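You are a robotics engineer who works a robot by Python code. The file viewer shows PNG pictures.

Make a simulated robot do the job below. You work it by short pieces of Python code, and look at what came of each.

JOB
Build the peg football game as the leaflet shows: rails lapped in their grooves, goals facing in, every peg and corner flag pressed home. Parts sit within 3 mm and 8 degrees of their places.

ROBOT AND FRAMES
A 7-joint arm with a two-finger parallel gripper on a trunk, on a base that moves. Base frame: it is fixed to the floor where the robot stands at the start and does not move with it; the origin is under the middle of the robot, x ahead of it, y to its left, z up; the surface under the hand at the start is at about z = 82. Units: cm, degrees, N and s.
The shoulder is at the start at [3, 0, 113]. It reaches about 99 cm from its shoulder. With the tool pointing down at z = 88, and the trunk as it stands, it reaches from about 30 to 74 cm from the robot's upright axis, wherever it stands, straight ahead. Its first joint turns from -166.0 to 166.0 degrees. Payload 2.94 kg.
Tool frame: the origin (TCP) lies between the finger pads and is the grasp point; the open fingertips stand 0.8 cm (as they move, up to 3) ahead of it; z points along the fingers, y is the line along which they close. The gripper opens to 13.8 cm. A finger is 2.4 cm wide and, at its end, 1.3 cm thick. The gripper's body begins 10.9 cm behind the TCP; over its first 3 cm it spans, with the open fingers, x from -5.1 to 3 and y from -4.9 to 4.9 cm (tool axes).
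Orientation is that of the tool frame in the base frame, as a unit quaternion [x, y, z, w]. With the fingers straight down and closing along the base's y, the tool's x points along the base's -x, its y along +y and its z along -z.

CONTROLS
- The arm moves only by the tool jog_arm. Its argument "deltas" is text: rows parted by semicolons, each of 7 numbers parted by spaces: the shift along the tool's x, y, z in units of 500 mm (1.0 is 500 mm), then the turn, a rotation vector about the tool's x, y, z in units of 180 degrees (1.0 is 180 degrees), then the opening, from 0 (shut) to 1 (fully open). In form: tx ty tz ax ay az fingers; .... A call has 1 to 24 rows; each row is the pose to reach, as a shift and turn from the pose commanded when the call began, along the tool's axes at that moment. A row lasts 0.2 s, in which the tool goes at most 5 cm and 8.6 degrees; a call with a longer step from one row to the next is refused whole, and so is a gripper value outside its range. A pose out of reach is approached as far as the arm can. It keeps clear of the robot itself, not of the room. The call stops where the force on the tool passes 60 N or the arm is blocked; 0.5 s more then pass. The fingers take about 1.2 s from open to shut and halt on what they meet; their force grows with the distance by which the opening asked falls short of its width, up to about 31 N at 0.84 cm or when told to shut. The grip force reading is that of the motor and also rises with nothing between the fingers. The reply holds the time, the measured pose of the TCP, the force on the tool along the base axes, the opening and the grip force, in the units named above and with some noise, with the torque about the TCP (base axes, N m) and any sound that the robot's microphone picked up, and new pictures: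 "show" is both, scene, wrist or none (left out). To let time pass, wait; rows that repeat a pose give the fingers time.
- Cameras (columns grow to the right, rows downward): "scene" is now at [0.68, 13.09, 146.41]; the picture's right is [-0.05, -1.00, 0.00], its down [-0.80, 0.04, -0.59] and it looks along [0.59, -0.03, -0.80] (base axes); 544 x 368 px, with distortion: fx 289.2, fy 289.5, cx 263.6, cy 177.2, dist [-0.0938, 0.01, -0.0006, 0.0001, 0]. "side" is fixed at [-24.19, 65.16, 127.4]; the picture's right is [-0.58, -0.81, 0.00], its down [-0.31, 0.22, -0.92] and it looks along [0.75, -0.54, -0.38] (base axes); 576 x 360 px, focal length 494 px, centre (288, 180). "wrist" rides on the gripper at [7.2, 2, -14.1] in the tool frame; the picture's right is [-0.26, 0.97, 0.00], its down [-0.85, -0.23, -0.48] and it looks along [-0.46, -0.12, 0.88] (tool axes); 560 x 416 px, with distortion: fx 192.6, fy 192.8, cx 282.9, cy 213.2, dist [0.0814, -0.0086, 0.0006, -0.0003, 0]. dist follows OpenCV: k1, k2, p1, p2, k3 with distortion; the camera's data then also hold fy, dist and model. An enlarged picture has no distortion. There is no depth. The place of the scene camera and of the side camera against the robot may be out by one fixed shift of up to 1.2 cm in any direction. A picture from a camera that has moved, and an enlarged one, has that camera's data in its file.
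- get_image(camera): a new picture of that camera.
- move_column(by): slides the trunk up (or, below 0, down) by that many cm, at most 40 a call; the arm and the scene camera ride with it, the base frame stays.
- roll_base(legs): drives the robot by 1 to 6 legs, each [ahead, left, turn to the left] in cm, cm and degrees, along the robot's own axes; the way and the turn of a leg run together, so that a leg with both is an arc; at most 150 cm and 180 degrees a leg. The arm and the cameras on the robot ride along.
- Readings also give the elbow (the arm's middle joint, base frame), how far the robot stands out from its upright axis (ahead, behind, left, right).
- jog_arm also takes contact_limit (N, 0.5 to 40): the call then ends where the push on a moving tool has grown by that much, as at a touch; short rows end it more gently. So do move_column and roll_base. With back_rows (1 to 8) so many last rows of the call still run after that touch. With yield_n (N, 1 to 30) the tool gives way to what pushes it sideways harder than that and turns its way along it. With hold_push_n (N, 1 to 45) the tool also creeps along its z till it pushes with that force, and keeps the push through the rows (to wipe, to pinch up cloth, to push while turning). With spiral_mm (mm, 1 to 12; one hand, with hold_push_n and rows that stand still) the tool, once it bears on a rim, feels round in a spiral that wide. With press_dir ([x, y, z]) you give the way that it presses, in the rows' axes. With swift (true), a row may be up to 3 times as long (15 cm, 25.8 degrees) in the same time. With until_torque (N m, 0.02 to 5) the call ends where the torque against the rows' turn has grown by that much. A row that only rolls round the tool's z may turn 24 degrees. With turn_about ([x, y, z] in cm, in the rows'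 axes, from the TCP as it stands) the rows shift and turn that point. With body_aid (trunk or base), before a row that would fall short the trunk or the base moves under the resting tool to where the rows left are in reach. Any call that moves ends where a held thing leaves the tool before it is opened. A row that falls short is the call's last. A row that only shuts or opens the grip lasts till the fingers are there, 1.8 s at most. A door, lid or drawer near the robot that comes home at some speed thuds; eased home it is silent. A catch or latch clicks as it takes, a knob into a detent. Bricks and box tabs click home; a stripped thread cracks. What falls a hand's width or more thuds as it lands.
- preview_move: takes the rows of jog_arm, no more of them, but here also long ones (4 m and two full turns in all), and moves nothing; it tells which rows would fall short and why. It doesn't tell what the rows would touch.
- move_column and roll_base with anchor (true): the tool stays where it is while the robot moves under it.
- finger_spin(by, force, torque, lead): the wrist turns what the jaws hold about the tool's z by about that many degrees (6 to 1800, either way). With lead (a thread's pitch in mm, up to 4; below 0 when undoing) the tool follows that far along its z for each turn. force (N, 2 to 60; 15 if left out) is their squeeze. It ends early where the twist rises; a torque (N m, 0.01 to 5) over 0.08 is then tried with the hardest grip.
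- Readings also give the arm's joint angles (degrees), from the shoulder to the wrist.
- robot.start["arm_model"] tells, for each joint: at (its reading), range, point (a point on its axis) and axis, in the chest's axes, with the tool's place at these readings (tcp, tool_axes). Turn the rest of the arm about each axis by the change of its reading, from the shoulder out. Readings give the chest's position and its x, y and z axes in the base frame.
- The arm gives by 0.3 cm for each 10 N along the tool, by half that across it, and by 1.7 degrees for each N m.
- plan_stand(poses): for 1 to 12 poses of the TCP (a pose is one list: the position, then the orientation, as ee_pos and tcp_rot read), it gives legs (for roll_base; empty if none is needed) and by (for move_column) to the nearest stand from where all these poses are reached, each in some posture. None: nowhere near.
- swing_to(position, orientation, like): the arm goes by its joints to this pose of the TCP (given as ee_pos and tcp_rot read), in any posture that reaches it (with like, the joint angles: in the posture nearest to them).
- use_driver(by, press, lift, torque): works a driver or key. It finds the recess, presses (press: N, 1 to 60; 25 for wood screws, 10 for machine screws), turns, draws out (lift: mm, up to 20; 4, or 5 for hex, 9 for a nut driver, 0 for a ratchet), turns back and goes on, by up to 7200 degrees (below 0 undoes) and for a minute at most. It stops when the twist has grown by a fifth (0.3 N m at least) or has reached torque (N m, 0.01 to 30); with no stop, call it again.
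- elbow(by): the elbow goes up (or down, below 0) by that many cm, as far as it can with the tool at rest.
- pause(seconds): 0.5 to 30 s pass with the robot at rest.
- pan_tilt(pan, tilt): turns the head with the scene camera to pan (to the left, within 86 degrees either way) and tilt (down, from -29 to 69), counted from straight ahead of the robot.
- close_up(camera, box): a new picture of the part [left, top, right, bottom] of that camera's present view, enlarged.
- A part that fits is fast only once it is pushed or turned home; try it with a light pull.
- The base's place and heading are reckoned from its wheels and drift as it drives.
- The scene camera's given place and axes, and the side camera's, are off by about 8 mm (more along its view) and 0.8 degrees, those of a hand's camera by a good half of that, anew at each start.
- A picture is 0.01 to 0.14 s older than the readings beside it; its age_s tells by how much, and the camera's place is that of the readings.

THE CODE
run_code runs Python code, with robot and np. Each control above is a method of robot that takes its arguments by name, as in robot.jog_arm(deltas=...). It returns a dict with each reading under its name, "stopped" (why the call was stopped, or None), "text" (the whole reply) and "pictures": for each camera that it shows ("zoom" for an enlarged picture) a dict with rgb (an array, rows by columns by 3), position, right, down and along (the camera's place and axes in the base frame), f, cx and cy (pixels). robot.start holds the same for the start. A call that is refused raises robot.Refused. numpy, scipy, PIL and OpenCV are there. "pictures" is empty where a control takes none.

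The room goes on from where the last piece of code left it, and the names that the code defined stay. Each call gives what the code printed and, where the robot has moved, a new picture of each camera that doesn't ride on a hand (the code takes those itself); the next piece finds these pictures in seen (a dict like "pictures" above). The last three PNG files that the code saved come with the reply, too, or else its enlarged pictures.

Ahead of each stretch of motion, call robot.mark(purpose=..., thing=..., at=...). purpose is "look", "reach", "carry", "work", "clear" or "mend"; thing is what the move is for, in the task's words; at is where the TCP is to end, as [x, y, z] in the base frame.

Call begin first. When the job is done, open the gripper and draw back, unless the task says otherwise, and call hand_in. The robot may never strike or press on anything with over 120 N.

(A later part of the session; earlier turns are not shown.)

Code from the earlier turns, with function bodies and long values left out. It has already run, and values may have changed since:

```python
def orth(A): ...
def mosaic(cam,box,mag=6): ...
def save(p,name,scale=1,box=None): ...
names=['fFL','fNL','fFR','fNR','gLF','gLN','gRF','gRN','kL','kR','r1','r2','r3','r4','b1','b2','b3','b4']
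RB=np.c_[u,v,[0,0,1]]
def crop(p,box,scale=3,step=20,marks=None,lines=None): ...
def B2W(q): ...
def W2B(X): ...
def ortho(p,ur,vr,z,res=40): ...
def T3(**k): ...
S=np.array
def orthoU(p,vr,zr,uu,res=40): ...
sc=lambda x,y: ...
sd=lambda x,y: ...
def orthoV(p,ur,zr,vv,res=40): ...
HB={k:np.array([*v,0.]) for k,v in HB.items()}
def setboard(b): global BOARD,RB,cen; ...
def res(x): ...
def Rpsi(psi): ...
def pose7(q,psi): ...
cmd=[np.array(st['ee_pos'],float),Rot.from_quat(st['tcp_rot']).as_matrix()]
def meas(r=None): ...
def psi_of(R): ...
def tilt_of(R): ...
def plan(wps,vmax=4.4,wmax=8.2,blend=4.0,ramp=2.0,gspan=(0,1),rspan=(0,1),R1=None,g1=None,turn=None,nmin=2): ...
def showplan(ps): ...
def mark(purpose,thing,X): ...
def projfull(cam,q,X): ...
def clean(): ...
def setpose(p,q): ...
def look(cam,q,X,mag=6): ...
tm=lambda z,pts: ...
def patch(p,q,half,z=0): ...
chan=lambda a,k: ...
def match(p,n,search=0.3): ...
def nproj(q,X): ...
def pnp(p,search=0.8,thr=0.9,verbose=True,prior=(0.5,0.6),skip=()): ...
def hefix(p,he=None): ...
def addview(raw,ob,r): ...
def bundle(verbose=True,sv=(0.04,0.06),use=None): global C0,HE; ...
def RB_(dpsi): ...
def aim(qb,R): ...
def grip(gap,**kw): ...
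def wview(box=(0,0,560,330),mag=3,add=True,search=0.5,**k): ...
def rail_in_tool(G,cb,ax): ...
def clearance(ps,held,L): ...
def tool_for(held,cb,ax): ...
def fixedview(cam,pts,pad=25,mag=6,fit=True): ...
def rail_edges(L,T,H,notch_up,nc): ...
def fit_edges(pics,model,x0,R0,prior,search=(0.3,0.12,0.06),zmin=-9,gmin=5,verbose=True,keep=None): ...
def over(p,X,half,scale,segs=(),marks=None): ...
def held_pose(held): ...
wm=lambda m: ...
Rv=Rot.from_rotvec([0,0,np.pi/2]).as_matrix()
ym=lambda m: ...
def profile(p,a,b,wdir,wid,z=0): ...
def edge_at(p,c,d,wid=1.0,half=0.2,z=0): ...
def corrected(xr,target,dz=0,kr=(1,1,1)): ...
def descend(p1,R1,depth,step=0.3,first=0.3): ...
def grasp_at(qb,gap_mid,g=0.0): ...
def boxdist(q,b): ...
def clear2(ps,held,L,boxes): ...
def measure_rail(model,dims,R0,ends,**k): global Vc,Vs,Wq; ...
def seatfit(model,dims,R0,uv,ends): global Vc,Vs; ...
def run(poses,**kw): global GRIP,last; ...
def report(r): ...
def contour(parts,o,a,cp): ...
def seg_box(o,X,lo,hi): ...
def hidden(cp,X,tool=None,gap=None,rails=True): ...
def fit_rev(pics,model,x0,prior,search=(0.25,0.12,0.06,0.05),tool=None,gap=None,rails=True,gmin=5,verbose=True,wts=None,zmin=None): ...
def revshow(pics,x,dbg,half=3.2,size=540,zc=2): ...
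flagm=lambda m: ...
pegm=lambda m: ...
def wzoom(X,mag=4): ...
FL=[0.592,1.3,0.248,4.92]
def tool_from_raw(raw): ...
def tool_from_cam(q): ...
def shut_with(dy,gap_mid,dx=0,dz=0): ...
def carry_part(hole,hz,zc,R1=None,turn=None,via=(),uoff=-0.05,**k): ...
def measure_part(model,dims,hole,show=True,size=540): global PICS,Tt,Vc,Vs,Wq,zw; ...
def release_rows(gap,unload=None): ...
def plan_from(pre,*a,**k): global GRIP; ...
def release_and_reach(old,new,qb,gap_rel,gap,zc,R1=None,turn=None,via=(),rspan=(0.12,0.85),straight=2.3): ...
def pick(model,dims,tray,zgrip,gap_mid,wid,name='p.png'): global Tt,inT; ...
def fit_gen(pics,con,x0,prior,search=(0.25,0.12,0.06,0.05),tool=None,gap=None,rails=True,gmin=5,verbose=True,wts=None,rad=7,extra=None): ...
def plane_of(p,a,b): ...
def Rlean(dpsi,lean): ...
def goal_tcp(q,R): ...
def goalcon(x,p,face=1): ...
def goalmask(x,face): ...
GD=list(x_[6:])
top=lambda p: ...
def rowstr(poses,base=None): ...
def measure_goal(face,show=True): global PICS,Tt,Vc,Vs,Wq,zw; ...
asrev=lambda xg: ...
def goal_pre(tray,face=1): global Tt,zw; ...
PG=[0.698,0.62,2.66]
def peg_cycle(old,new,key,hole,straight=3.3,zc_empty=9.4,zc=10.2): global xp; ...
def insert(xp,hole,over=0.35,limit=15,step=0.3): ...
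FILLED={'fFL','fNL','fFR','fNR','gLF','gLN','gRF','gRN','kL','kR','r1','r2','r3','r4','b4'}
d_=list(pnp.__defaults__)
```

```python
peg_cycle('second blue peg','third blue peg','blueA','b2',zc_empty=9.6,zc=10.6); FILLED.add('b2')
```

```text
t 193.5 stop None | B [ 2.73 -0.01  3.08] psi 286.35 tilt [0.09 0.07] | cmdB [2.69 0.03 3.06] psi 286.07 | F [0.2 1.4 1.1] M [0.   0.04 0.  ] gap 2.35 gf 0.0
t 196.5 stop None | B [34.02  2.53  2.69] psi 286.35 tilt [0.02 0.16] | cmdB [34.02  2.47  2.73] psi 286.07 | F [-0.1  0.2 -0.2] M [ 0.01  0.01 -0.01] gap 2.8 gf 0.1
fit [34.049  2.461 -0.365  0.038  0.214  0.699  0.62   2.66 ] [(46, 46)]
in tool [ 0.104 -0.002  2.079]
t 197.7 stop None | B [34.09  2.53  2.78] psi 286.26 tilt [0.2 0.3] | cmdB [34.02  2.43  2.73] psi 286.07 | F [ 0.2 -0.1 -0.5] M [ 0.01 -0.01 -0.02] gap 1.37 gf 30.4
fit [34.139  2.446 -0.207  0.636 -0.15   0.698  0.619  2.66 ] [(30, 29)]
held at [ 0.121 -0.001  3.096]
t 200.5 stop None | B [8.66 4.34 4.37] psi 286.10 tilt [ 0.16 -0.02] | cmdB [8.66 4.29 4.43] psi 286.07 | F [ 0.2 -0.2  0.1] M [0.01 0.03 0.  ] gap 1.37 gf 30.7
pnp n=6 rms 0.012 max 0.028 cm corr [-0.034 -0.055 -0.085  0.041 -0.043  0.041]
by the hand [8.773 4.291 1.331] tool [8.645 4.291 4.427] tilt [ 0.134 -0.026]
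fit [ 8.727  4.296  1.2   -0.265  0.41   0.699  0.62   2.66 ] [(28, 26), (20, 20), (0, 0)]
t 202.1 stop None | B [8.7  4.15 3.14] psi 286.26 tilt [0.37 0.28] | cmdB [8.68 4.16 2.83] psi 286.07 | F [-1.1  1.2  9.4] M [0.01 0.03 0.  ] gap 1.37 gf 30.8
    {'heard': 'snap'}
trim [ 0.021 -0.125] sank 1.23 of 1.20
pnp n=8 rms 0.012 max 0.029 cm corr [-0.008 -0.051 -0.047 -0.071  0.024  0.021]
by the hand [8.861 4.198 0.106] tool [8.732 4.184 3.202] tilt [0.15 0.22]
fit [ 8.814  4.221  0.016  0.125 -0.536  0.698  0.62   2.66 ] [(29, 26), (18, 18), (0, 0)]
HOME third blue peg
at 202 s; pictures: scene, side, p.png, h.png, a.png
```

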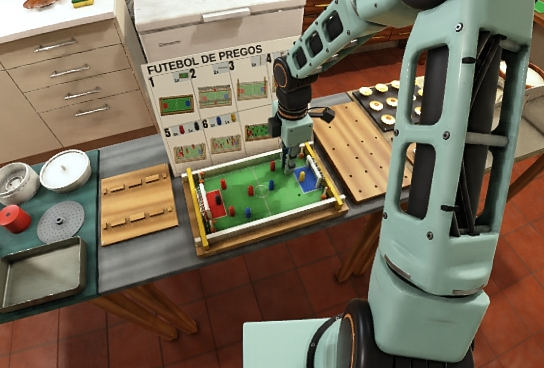

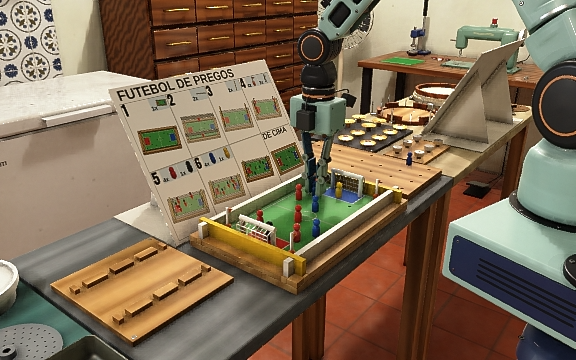

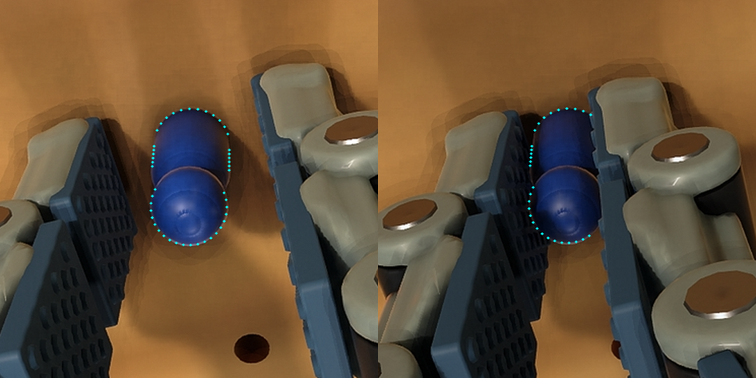

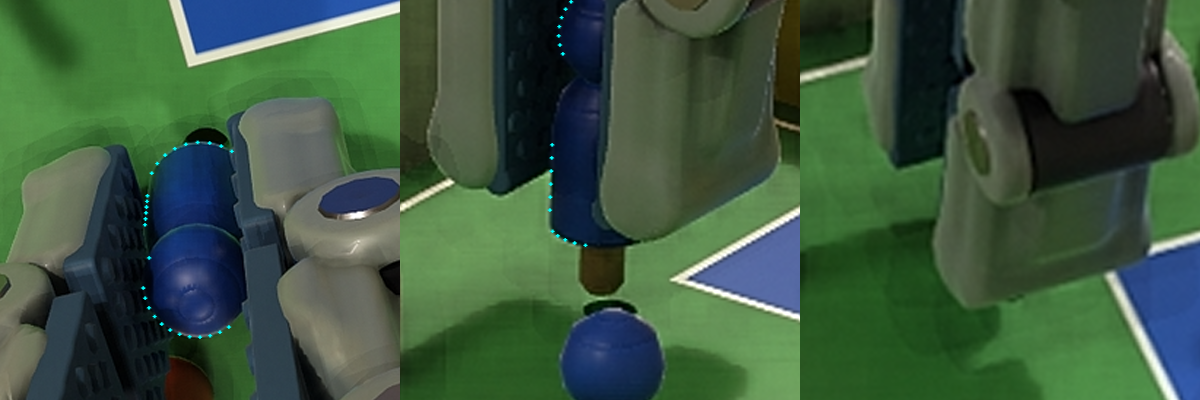

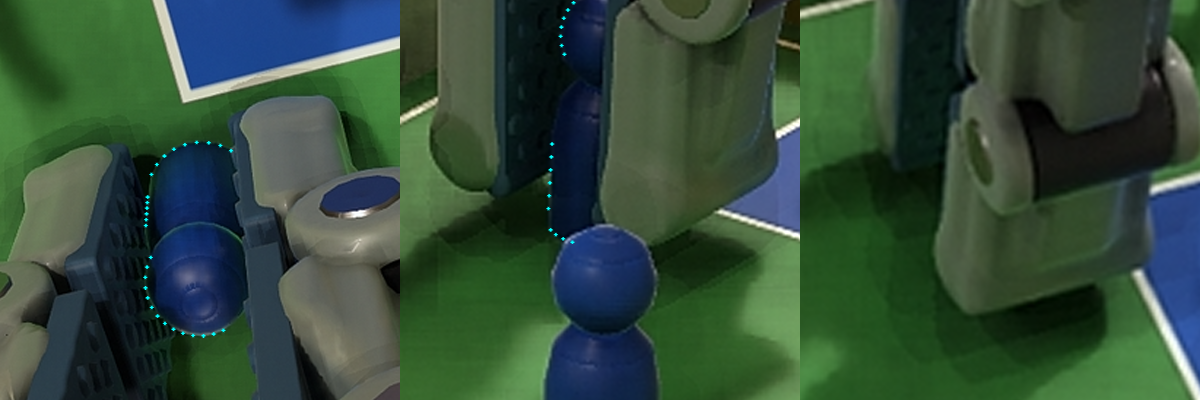

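```python
peg_cycle('third blue peg','fourth blue peg','blueC','b1',straight=4.2,zc_empty=10.0,zc=10.6); FILLED.add('b1')
```

```text
t 202.8 stop None | B [8.75 4.12 3.03] psi 286.10 tilt [ 0.07 -0.09] | cmdB [8.68 4.16 3.08] psi 286.07 | F [-0.3  0.4  0. ] M [-0.05  0.01  0.  ] gap 2.36 gf 0.1
t 205.8 stop None | B [39.02 -2.71  2.77] psi 286.26 tilt [ 0.07 -0.09] | cmdB [38.82 -2.73  2.73] psi 286.07 | F [-0.1 -0.9  0. ] M [-0.02 -0.02  0.  ] gap 2.76 gf 0.1
fit [38.756 -2.741 -0.358  0.028  0.23   0.699  0.62   2.66 ] [(46, 44)]
in tool [-0.055 -0.024  2.177]
t 207.0 stop None | B [38.8  -2.85  2.77] psi 286.26 tilt [ 0.16 -0.02] | cmdB [38.82 -2.75  2.73] psi 286.07 | F [ 0.3  0.4 -0.3] M [-0.01  0.01  0.01] gap 1.4 gf 30.7
fit [38.894 -2.719 -0.265 -0.091 -0.1    0.698  0.62   2.66 ] [(28, 28)]
held at [-0.006 -0.031  3.176]
t 210.0 stop None | B [ 8.77 -4.12  4.51] psi 286.26 tilt [ 0.16 -0.02] | cmdB [ 8.79 -4.14  4.51] psi 286.07 | F [-0.1 -0.4  0.3] M [-0.02 -0.02  0.01] gap 1.4 gf 31.1
pnp n=7 rms 0.007 max 0.012 cm corr [ 0.099 -0.224 -0.06   0.054  0.059  0.062]
pnp: too few 2
by the hand [ 8.854 -4.146  1.284] tool [ 8.855 -4.176  4.459] tilt [ 0.073 -0.032]
fit [ 8.859 -4.159  1.286  0.446  0.127  0.698  0.62   2.66 ] [(29, 22), (22, 21), (0, 0)]
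t 211.8 stop None | B [ 8.74 -4.22  3.14] psi 286.26 tilt [0.27 0.21] | cmdB [ 8.73 -4.22  2.82] psi 286.07 | F [ 0.9  1.7 11.4] M [ 0.04 -0.05  0.  ] gap 1.4 gf 30.7
    {'heard': 'snap'}
trim [-0.057 -0.074] sank 1.37 of 1.29
pnp n=7 rms 0.008 max 0.012 cm corr [ 0.031 -0.144 -0.033  0.074 -0.088  0.088]
pnp: too few 1
by the hand [ 8.811 -4.19  -0.009] tool [ 8.806 -4.233  3.167] tilt [0.213 0.206]
fit [ 8.811 -4.188 -0.     0.127 -0.689  0.698  0.62   2.66 ] [(28, 25), (22, 22), (0, 0)]
HOME fourth blue peg
at 212 s; pictures: scene, side, p.png, h.png, a.png
```

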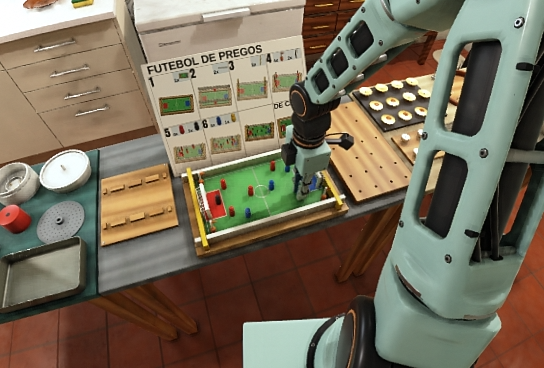

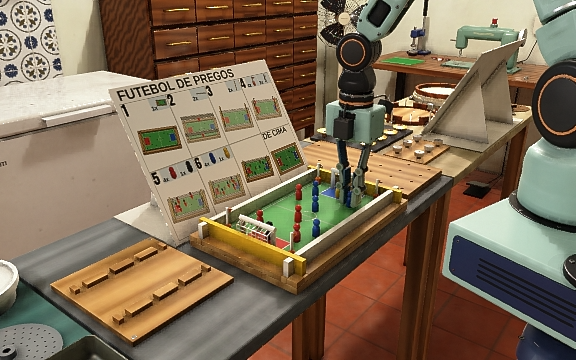

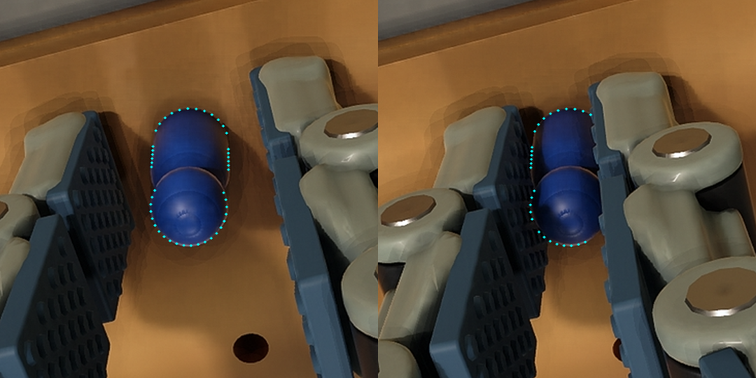

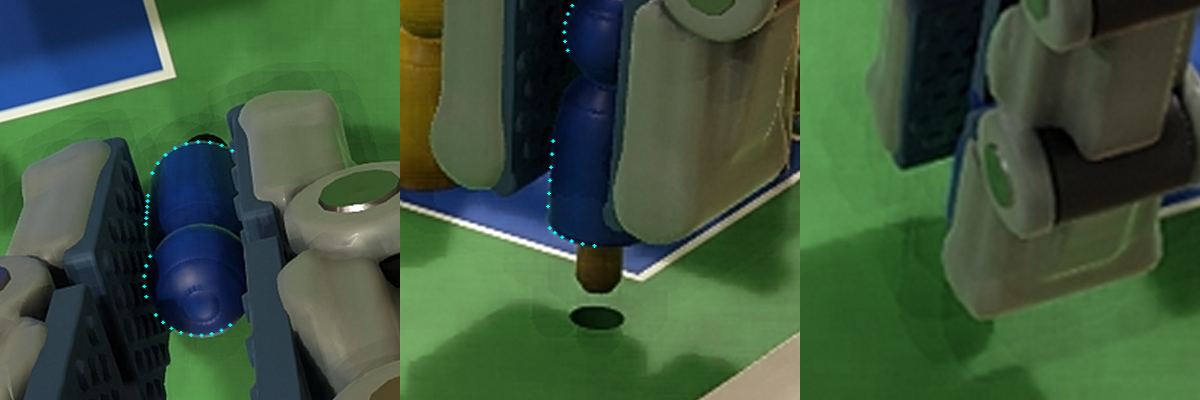

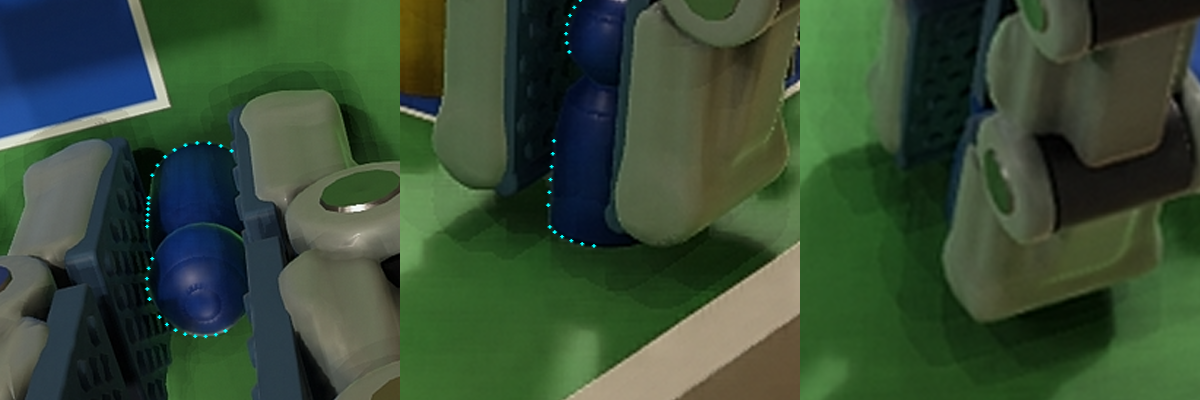

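```python
end=B2W((13,-3,26))
mark('clear','fourth blue peg',end)
r=run(release_rows(2.4))
r=run(plan([cmd[0]+[0,0,9],end],g1=1.0,gspan=(0.25,0.8),blend=4,vmax=4.0,ramp=3))
mW=mosaic('wrist',[130,40,440,330],5); Wq,ob=pnp(hefix(mW))
Vs=fixedview('side',[(-19,-12,0),(19,-12,0),(-19,12,6),(19,12,6)]); Vc=fixedview('scene',[(-19,-12,0),(19,-12,0),(-19,12,6),(19,12,6)])
save(Wq,'a.png',0.85); save(Vs,'b.png',1.05); save(Vc,'c.png',1.3)
```

```text
t 212.6 stop None | B [ 8.67 -4.29  3.02] psi 286.26 tilt [0.27 0.21] | cmdB [ 8.73 -4.22  3.05] psi 286.07 | F [-0.1 -0.1  0.1] M [ 0.03  0.02 -0.01] gap 2.33 gf 0.2
t 214.9 stop None | B [13.1  -3.11 26.13] psi 285.94 tilt [ 0.16 -0.02] | cmdB [13. -3. 26.] psi 286.07 | F [-0.3  0.2 -1.4] M [ 0.01 -0.03  0.03] gap 13.76 gf 0.2
pnp n=7 rms 0.004 max 0.006 cm corr [ 0.008 -0.004  0.099 -0.095 -0.137  0.077]
pnp: too few 2
pnp n=10 rms 0.008 max 0.015 cm corr [ 0.01  -0.009 -0.037  0.017 -0.015 -0.018]
at 215 s; pictures: scene, side, a.png, b.png, c.png
```

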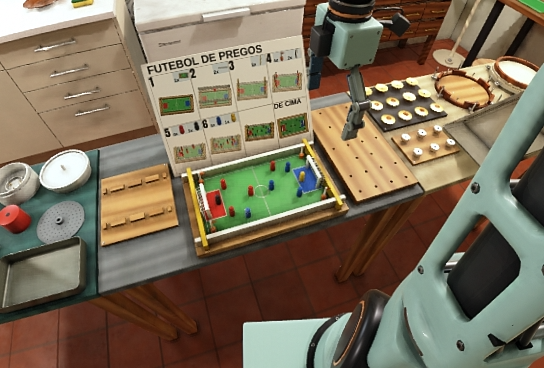

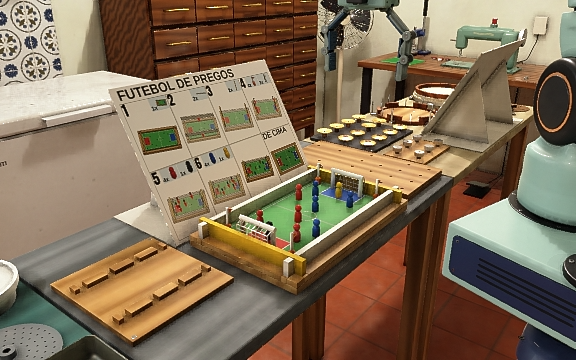

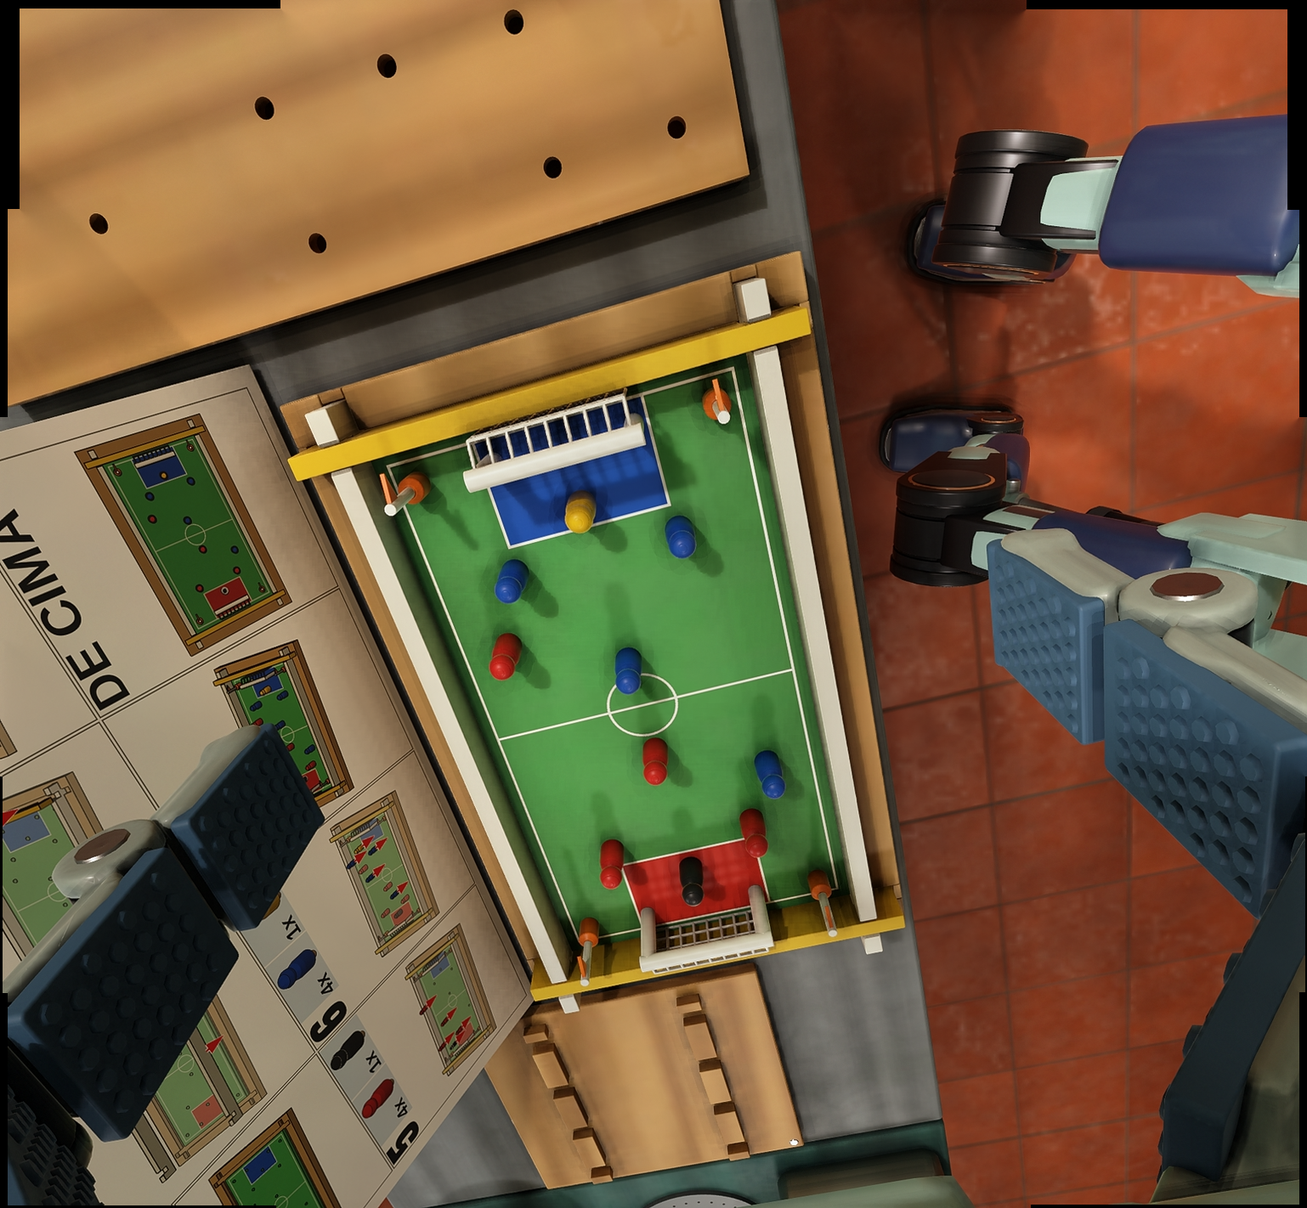

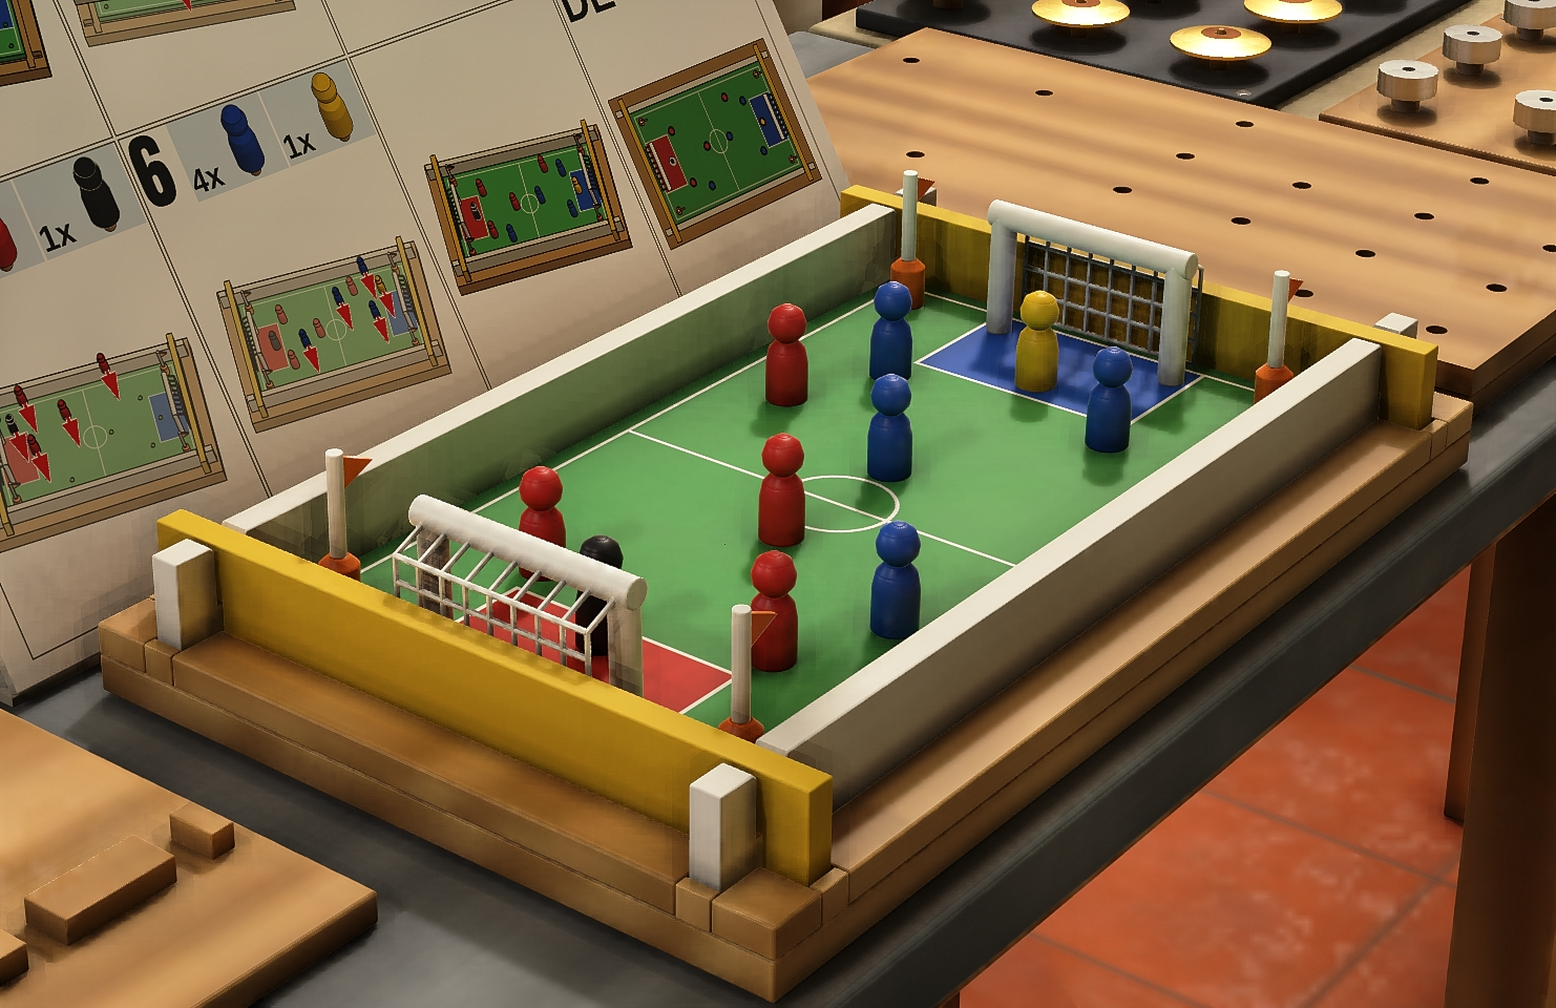

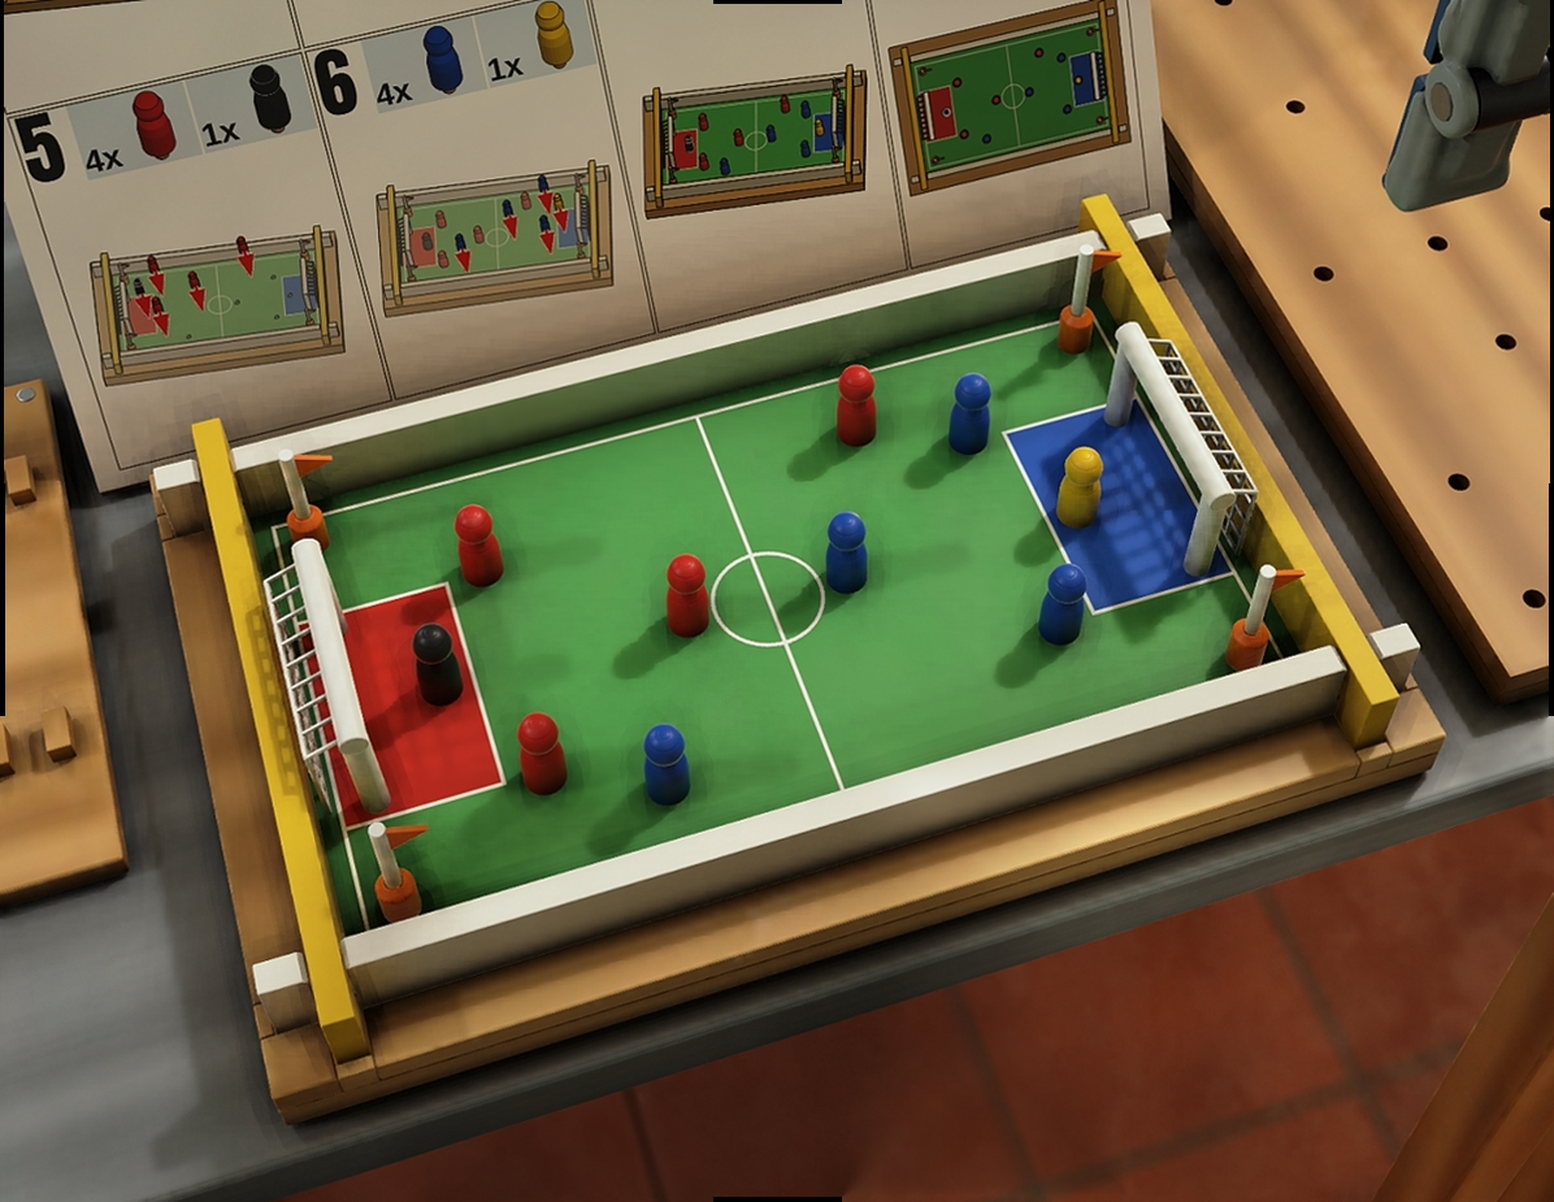

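```python
P3=[Wq,Vs,Vc]
for n in names:
    if n[0]=='g': continue
    mod,dm=(flagm,FL) if n[0]=='f' else (pegm,PG)
    x_,dbg,st=fit_rev(P3,mod,[*HB[n],0,0]+dm,[.2,.2,.2,3,3]+[.002]*len(dm),search=(0.2,0.1,0.06,0.05),verbose=False)
    print(n,'off mm',np.round((x_[:3]-HB[n])*10,1),'lean',np.round(x_[3:5],1),st)
for uu,face in((-14.1,1),(14.1,-1)):
    x0=np.r_[uu,0,0,0,-1.0*face,0,GD]
    x_,dbg,st=fit_gen(P3,lambda x,p:goalcon(x,p,face),x0,[.2,.2,.2,1,3,1]+[.001]*8,search=(0.15,0.08,0.06,0.05),extra=goalmask(x0,face),verbose=False)
    print('goal',uu,'off mm',np.round((x_[:3]-[uu,0,0])*10,1),'turn',np.round(x_[3:6],1),st)
for nm,c,mod,R0,L in(('white far',(0,9.5),wm,np.eye(3),36.97),('white near',(0,-9.5),wm,np.eye(3),36.97),('yellow red end',(-16.5,0),ym,Rv,22.97),('yellow blue end',(16.5,0),ym,Rv,22.97)):
    x_,segs,dbg=fit_edges(P3,mod,np.r_[c,-1,0,0,0,L,0.98,3.56],R0,S([.2,.2,.2,.5,.5,.5,.03,.02,.01]),search=(0.15,0.1,0.06,0.05),zmin=0.1,verbose=False)
    print(nm,'off mm',np.round((x_[:3]-[*c,-1])*10,1),'turn',np.round(x_[3:6],2))
```

```text
fFL off mm [-0.1  0.2 -0.4] lean [ 0.4 -0.1] [(51, 47), (28, 27), (46, 44)]
fNL off mm [-0.2  0.  -0.5] lean [0.2 0.3] [(51, 49), (27, 27), (41, 40)]
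fFR off mm [ 0.2  0.2 -0.4] lean [-0.   0.1] [(48, 48), (45, 42), (51, 50)]
fNR off mm [ 0.2  0.1 -0.4] lean [0.1 0.4] [(50, 49), (31, 31), (43, 43)]
kL off mm [0.  0.2 0.6] lean [ 1.4 -0.2] [(46, 46), (31, 30), (46, 46)]
kR off mm [0.1 0.1 0.3] lean [-0.5 -0.8] [(44, 40), (46, 44), (46, 46)]
r1 off mm [-0.   0.1  0. ] lean [0.1 0.2] [(46, 43), (38, 37), (46, 46)]
r2 off mm [-0.1  0.1 -0. ] lean [0.7 0.1] [(45, 43), (46, 40), (46, 46)]
r3 off mm [0.1 0.1 0.1] lean [1.4 0.6] [(46, 46), (46, 45), (44, 41)]
r4 off mm [-0.1 -0.   0.2] lean [-0.8 -0.1] [(46, 46), (46, 46), (46, 46)]
b1 off mm [ 0.1 -0.  -0. ] lean [ 0.9 -0.7] [(46, 44), (46, 44), (46, 42)]
b2 off mm [0.1 0.  0.2] lean [ 0.8 -0.1] [(46, 45), (44, 41), (46, 44)]
b3 off mm [-0.   0.1 -0.1] lean [-0.5 -0.3] [(45, 45), (43, 41), (46, 46)]
b4 off mm [ 0.   0.1 -0.1] lean [ 0.1 -0.8] [(46, 45), (41, 40), (46, 46)]
goal -14.1 off mm [0.2 0.4 0.1] turn [ 0.1 -1.4 -0.1] [(198, 182), (123, 119), (249, 186)]
goal 14.1 off mm [0.5 0.  0.3] turn [ 0.1  1.3 -0. ] [(189, 133), (220, 195), (182, 158)]
white far off mm [-0.1  0.8 -0.1] turn [ 0.94  0.05 -0.  ]
white near off mm [-0.1 -0.1 -0.1] turn [-0.32 -0.03 -0.06]
yellow red end off mm [ 0.4  0.1 -0.1] turn [ 0.01 -0.82  0.03]
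yellow blue end off mm [-0.4  0.4  0.1] turn [-0.01  0.57  0.1 ]
at 215 s; pictures: none, as the robot has not moved
```

Request:
hand_in()

```text
Handed in.
```

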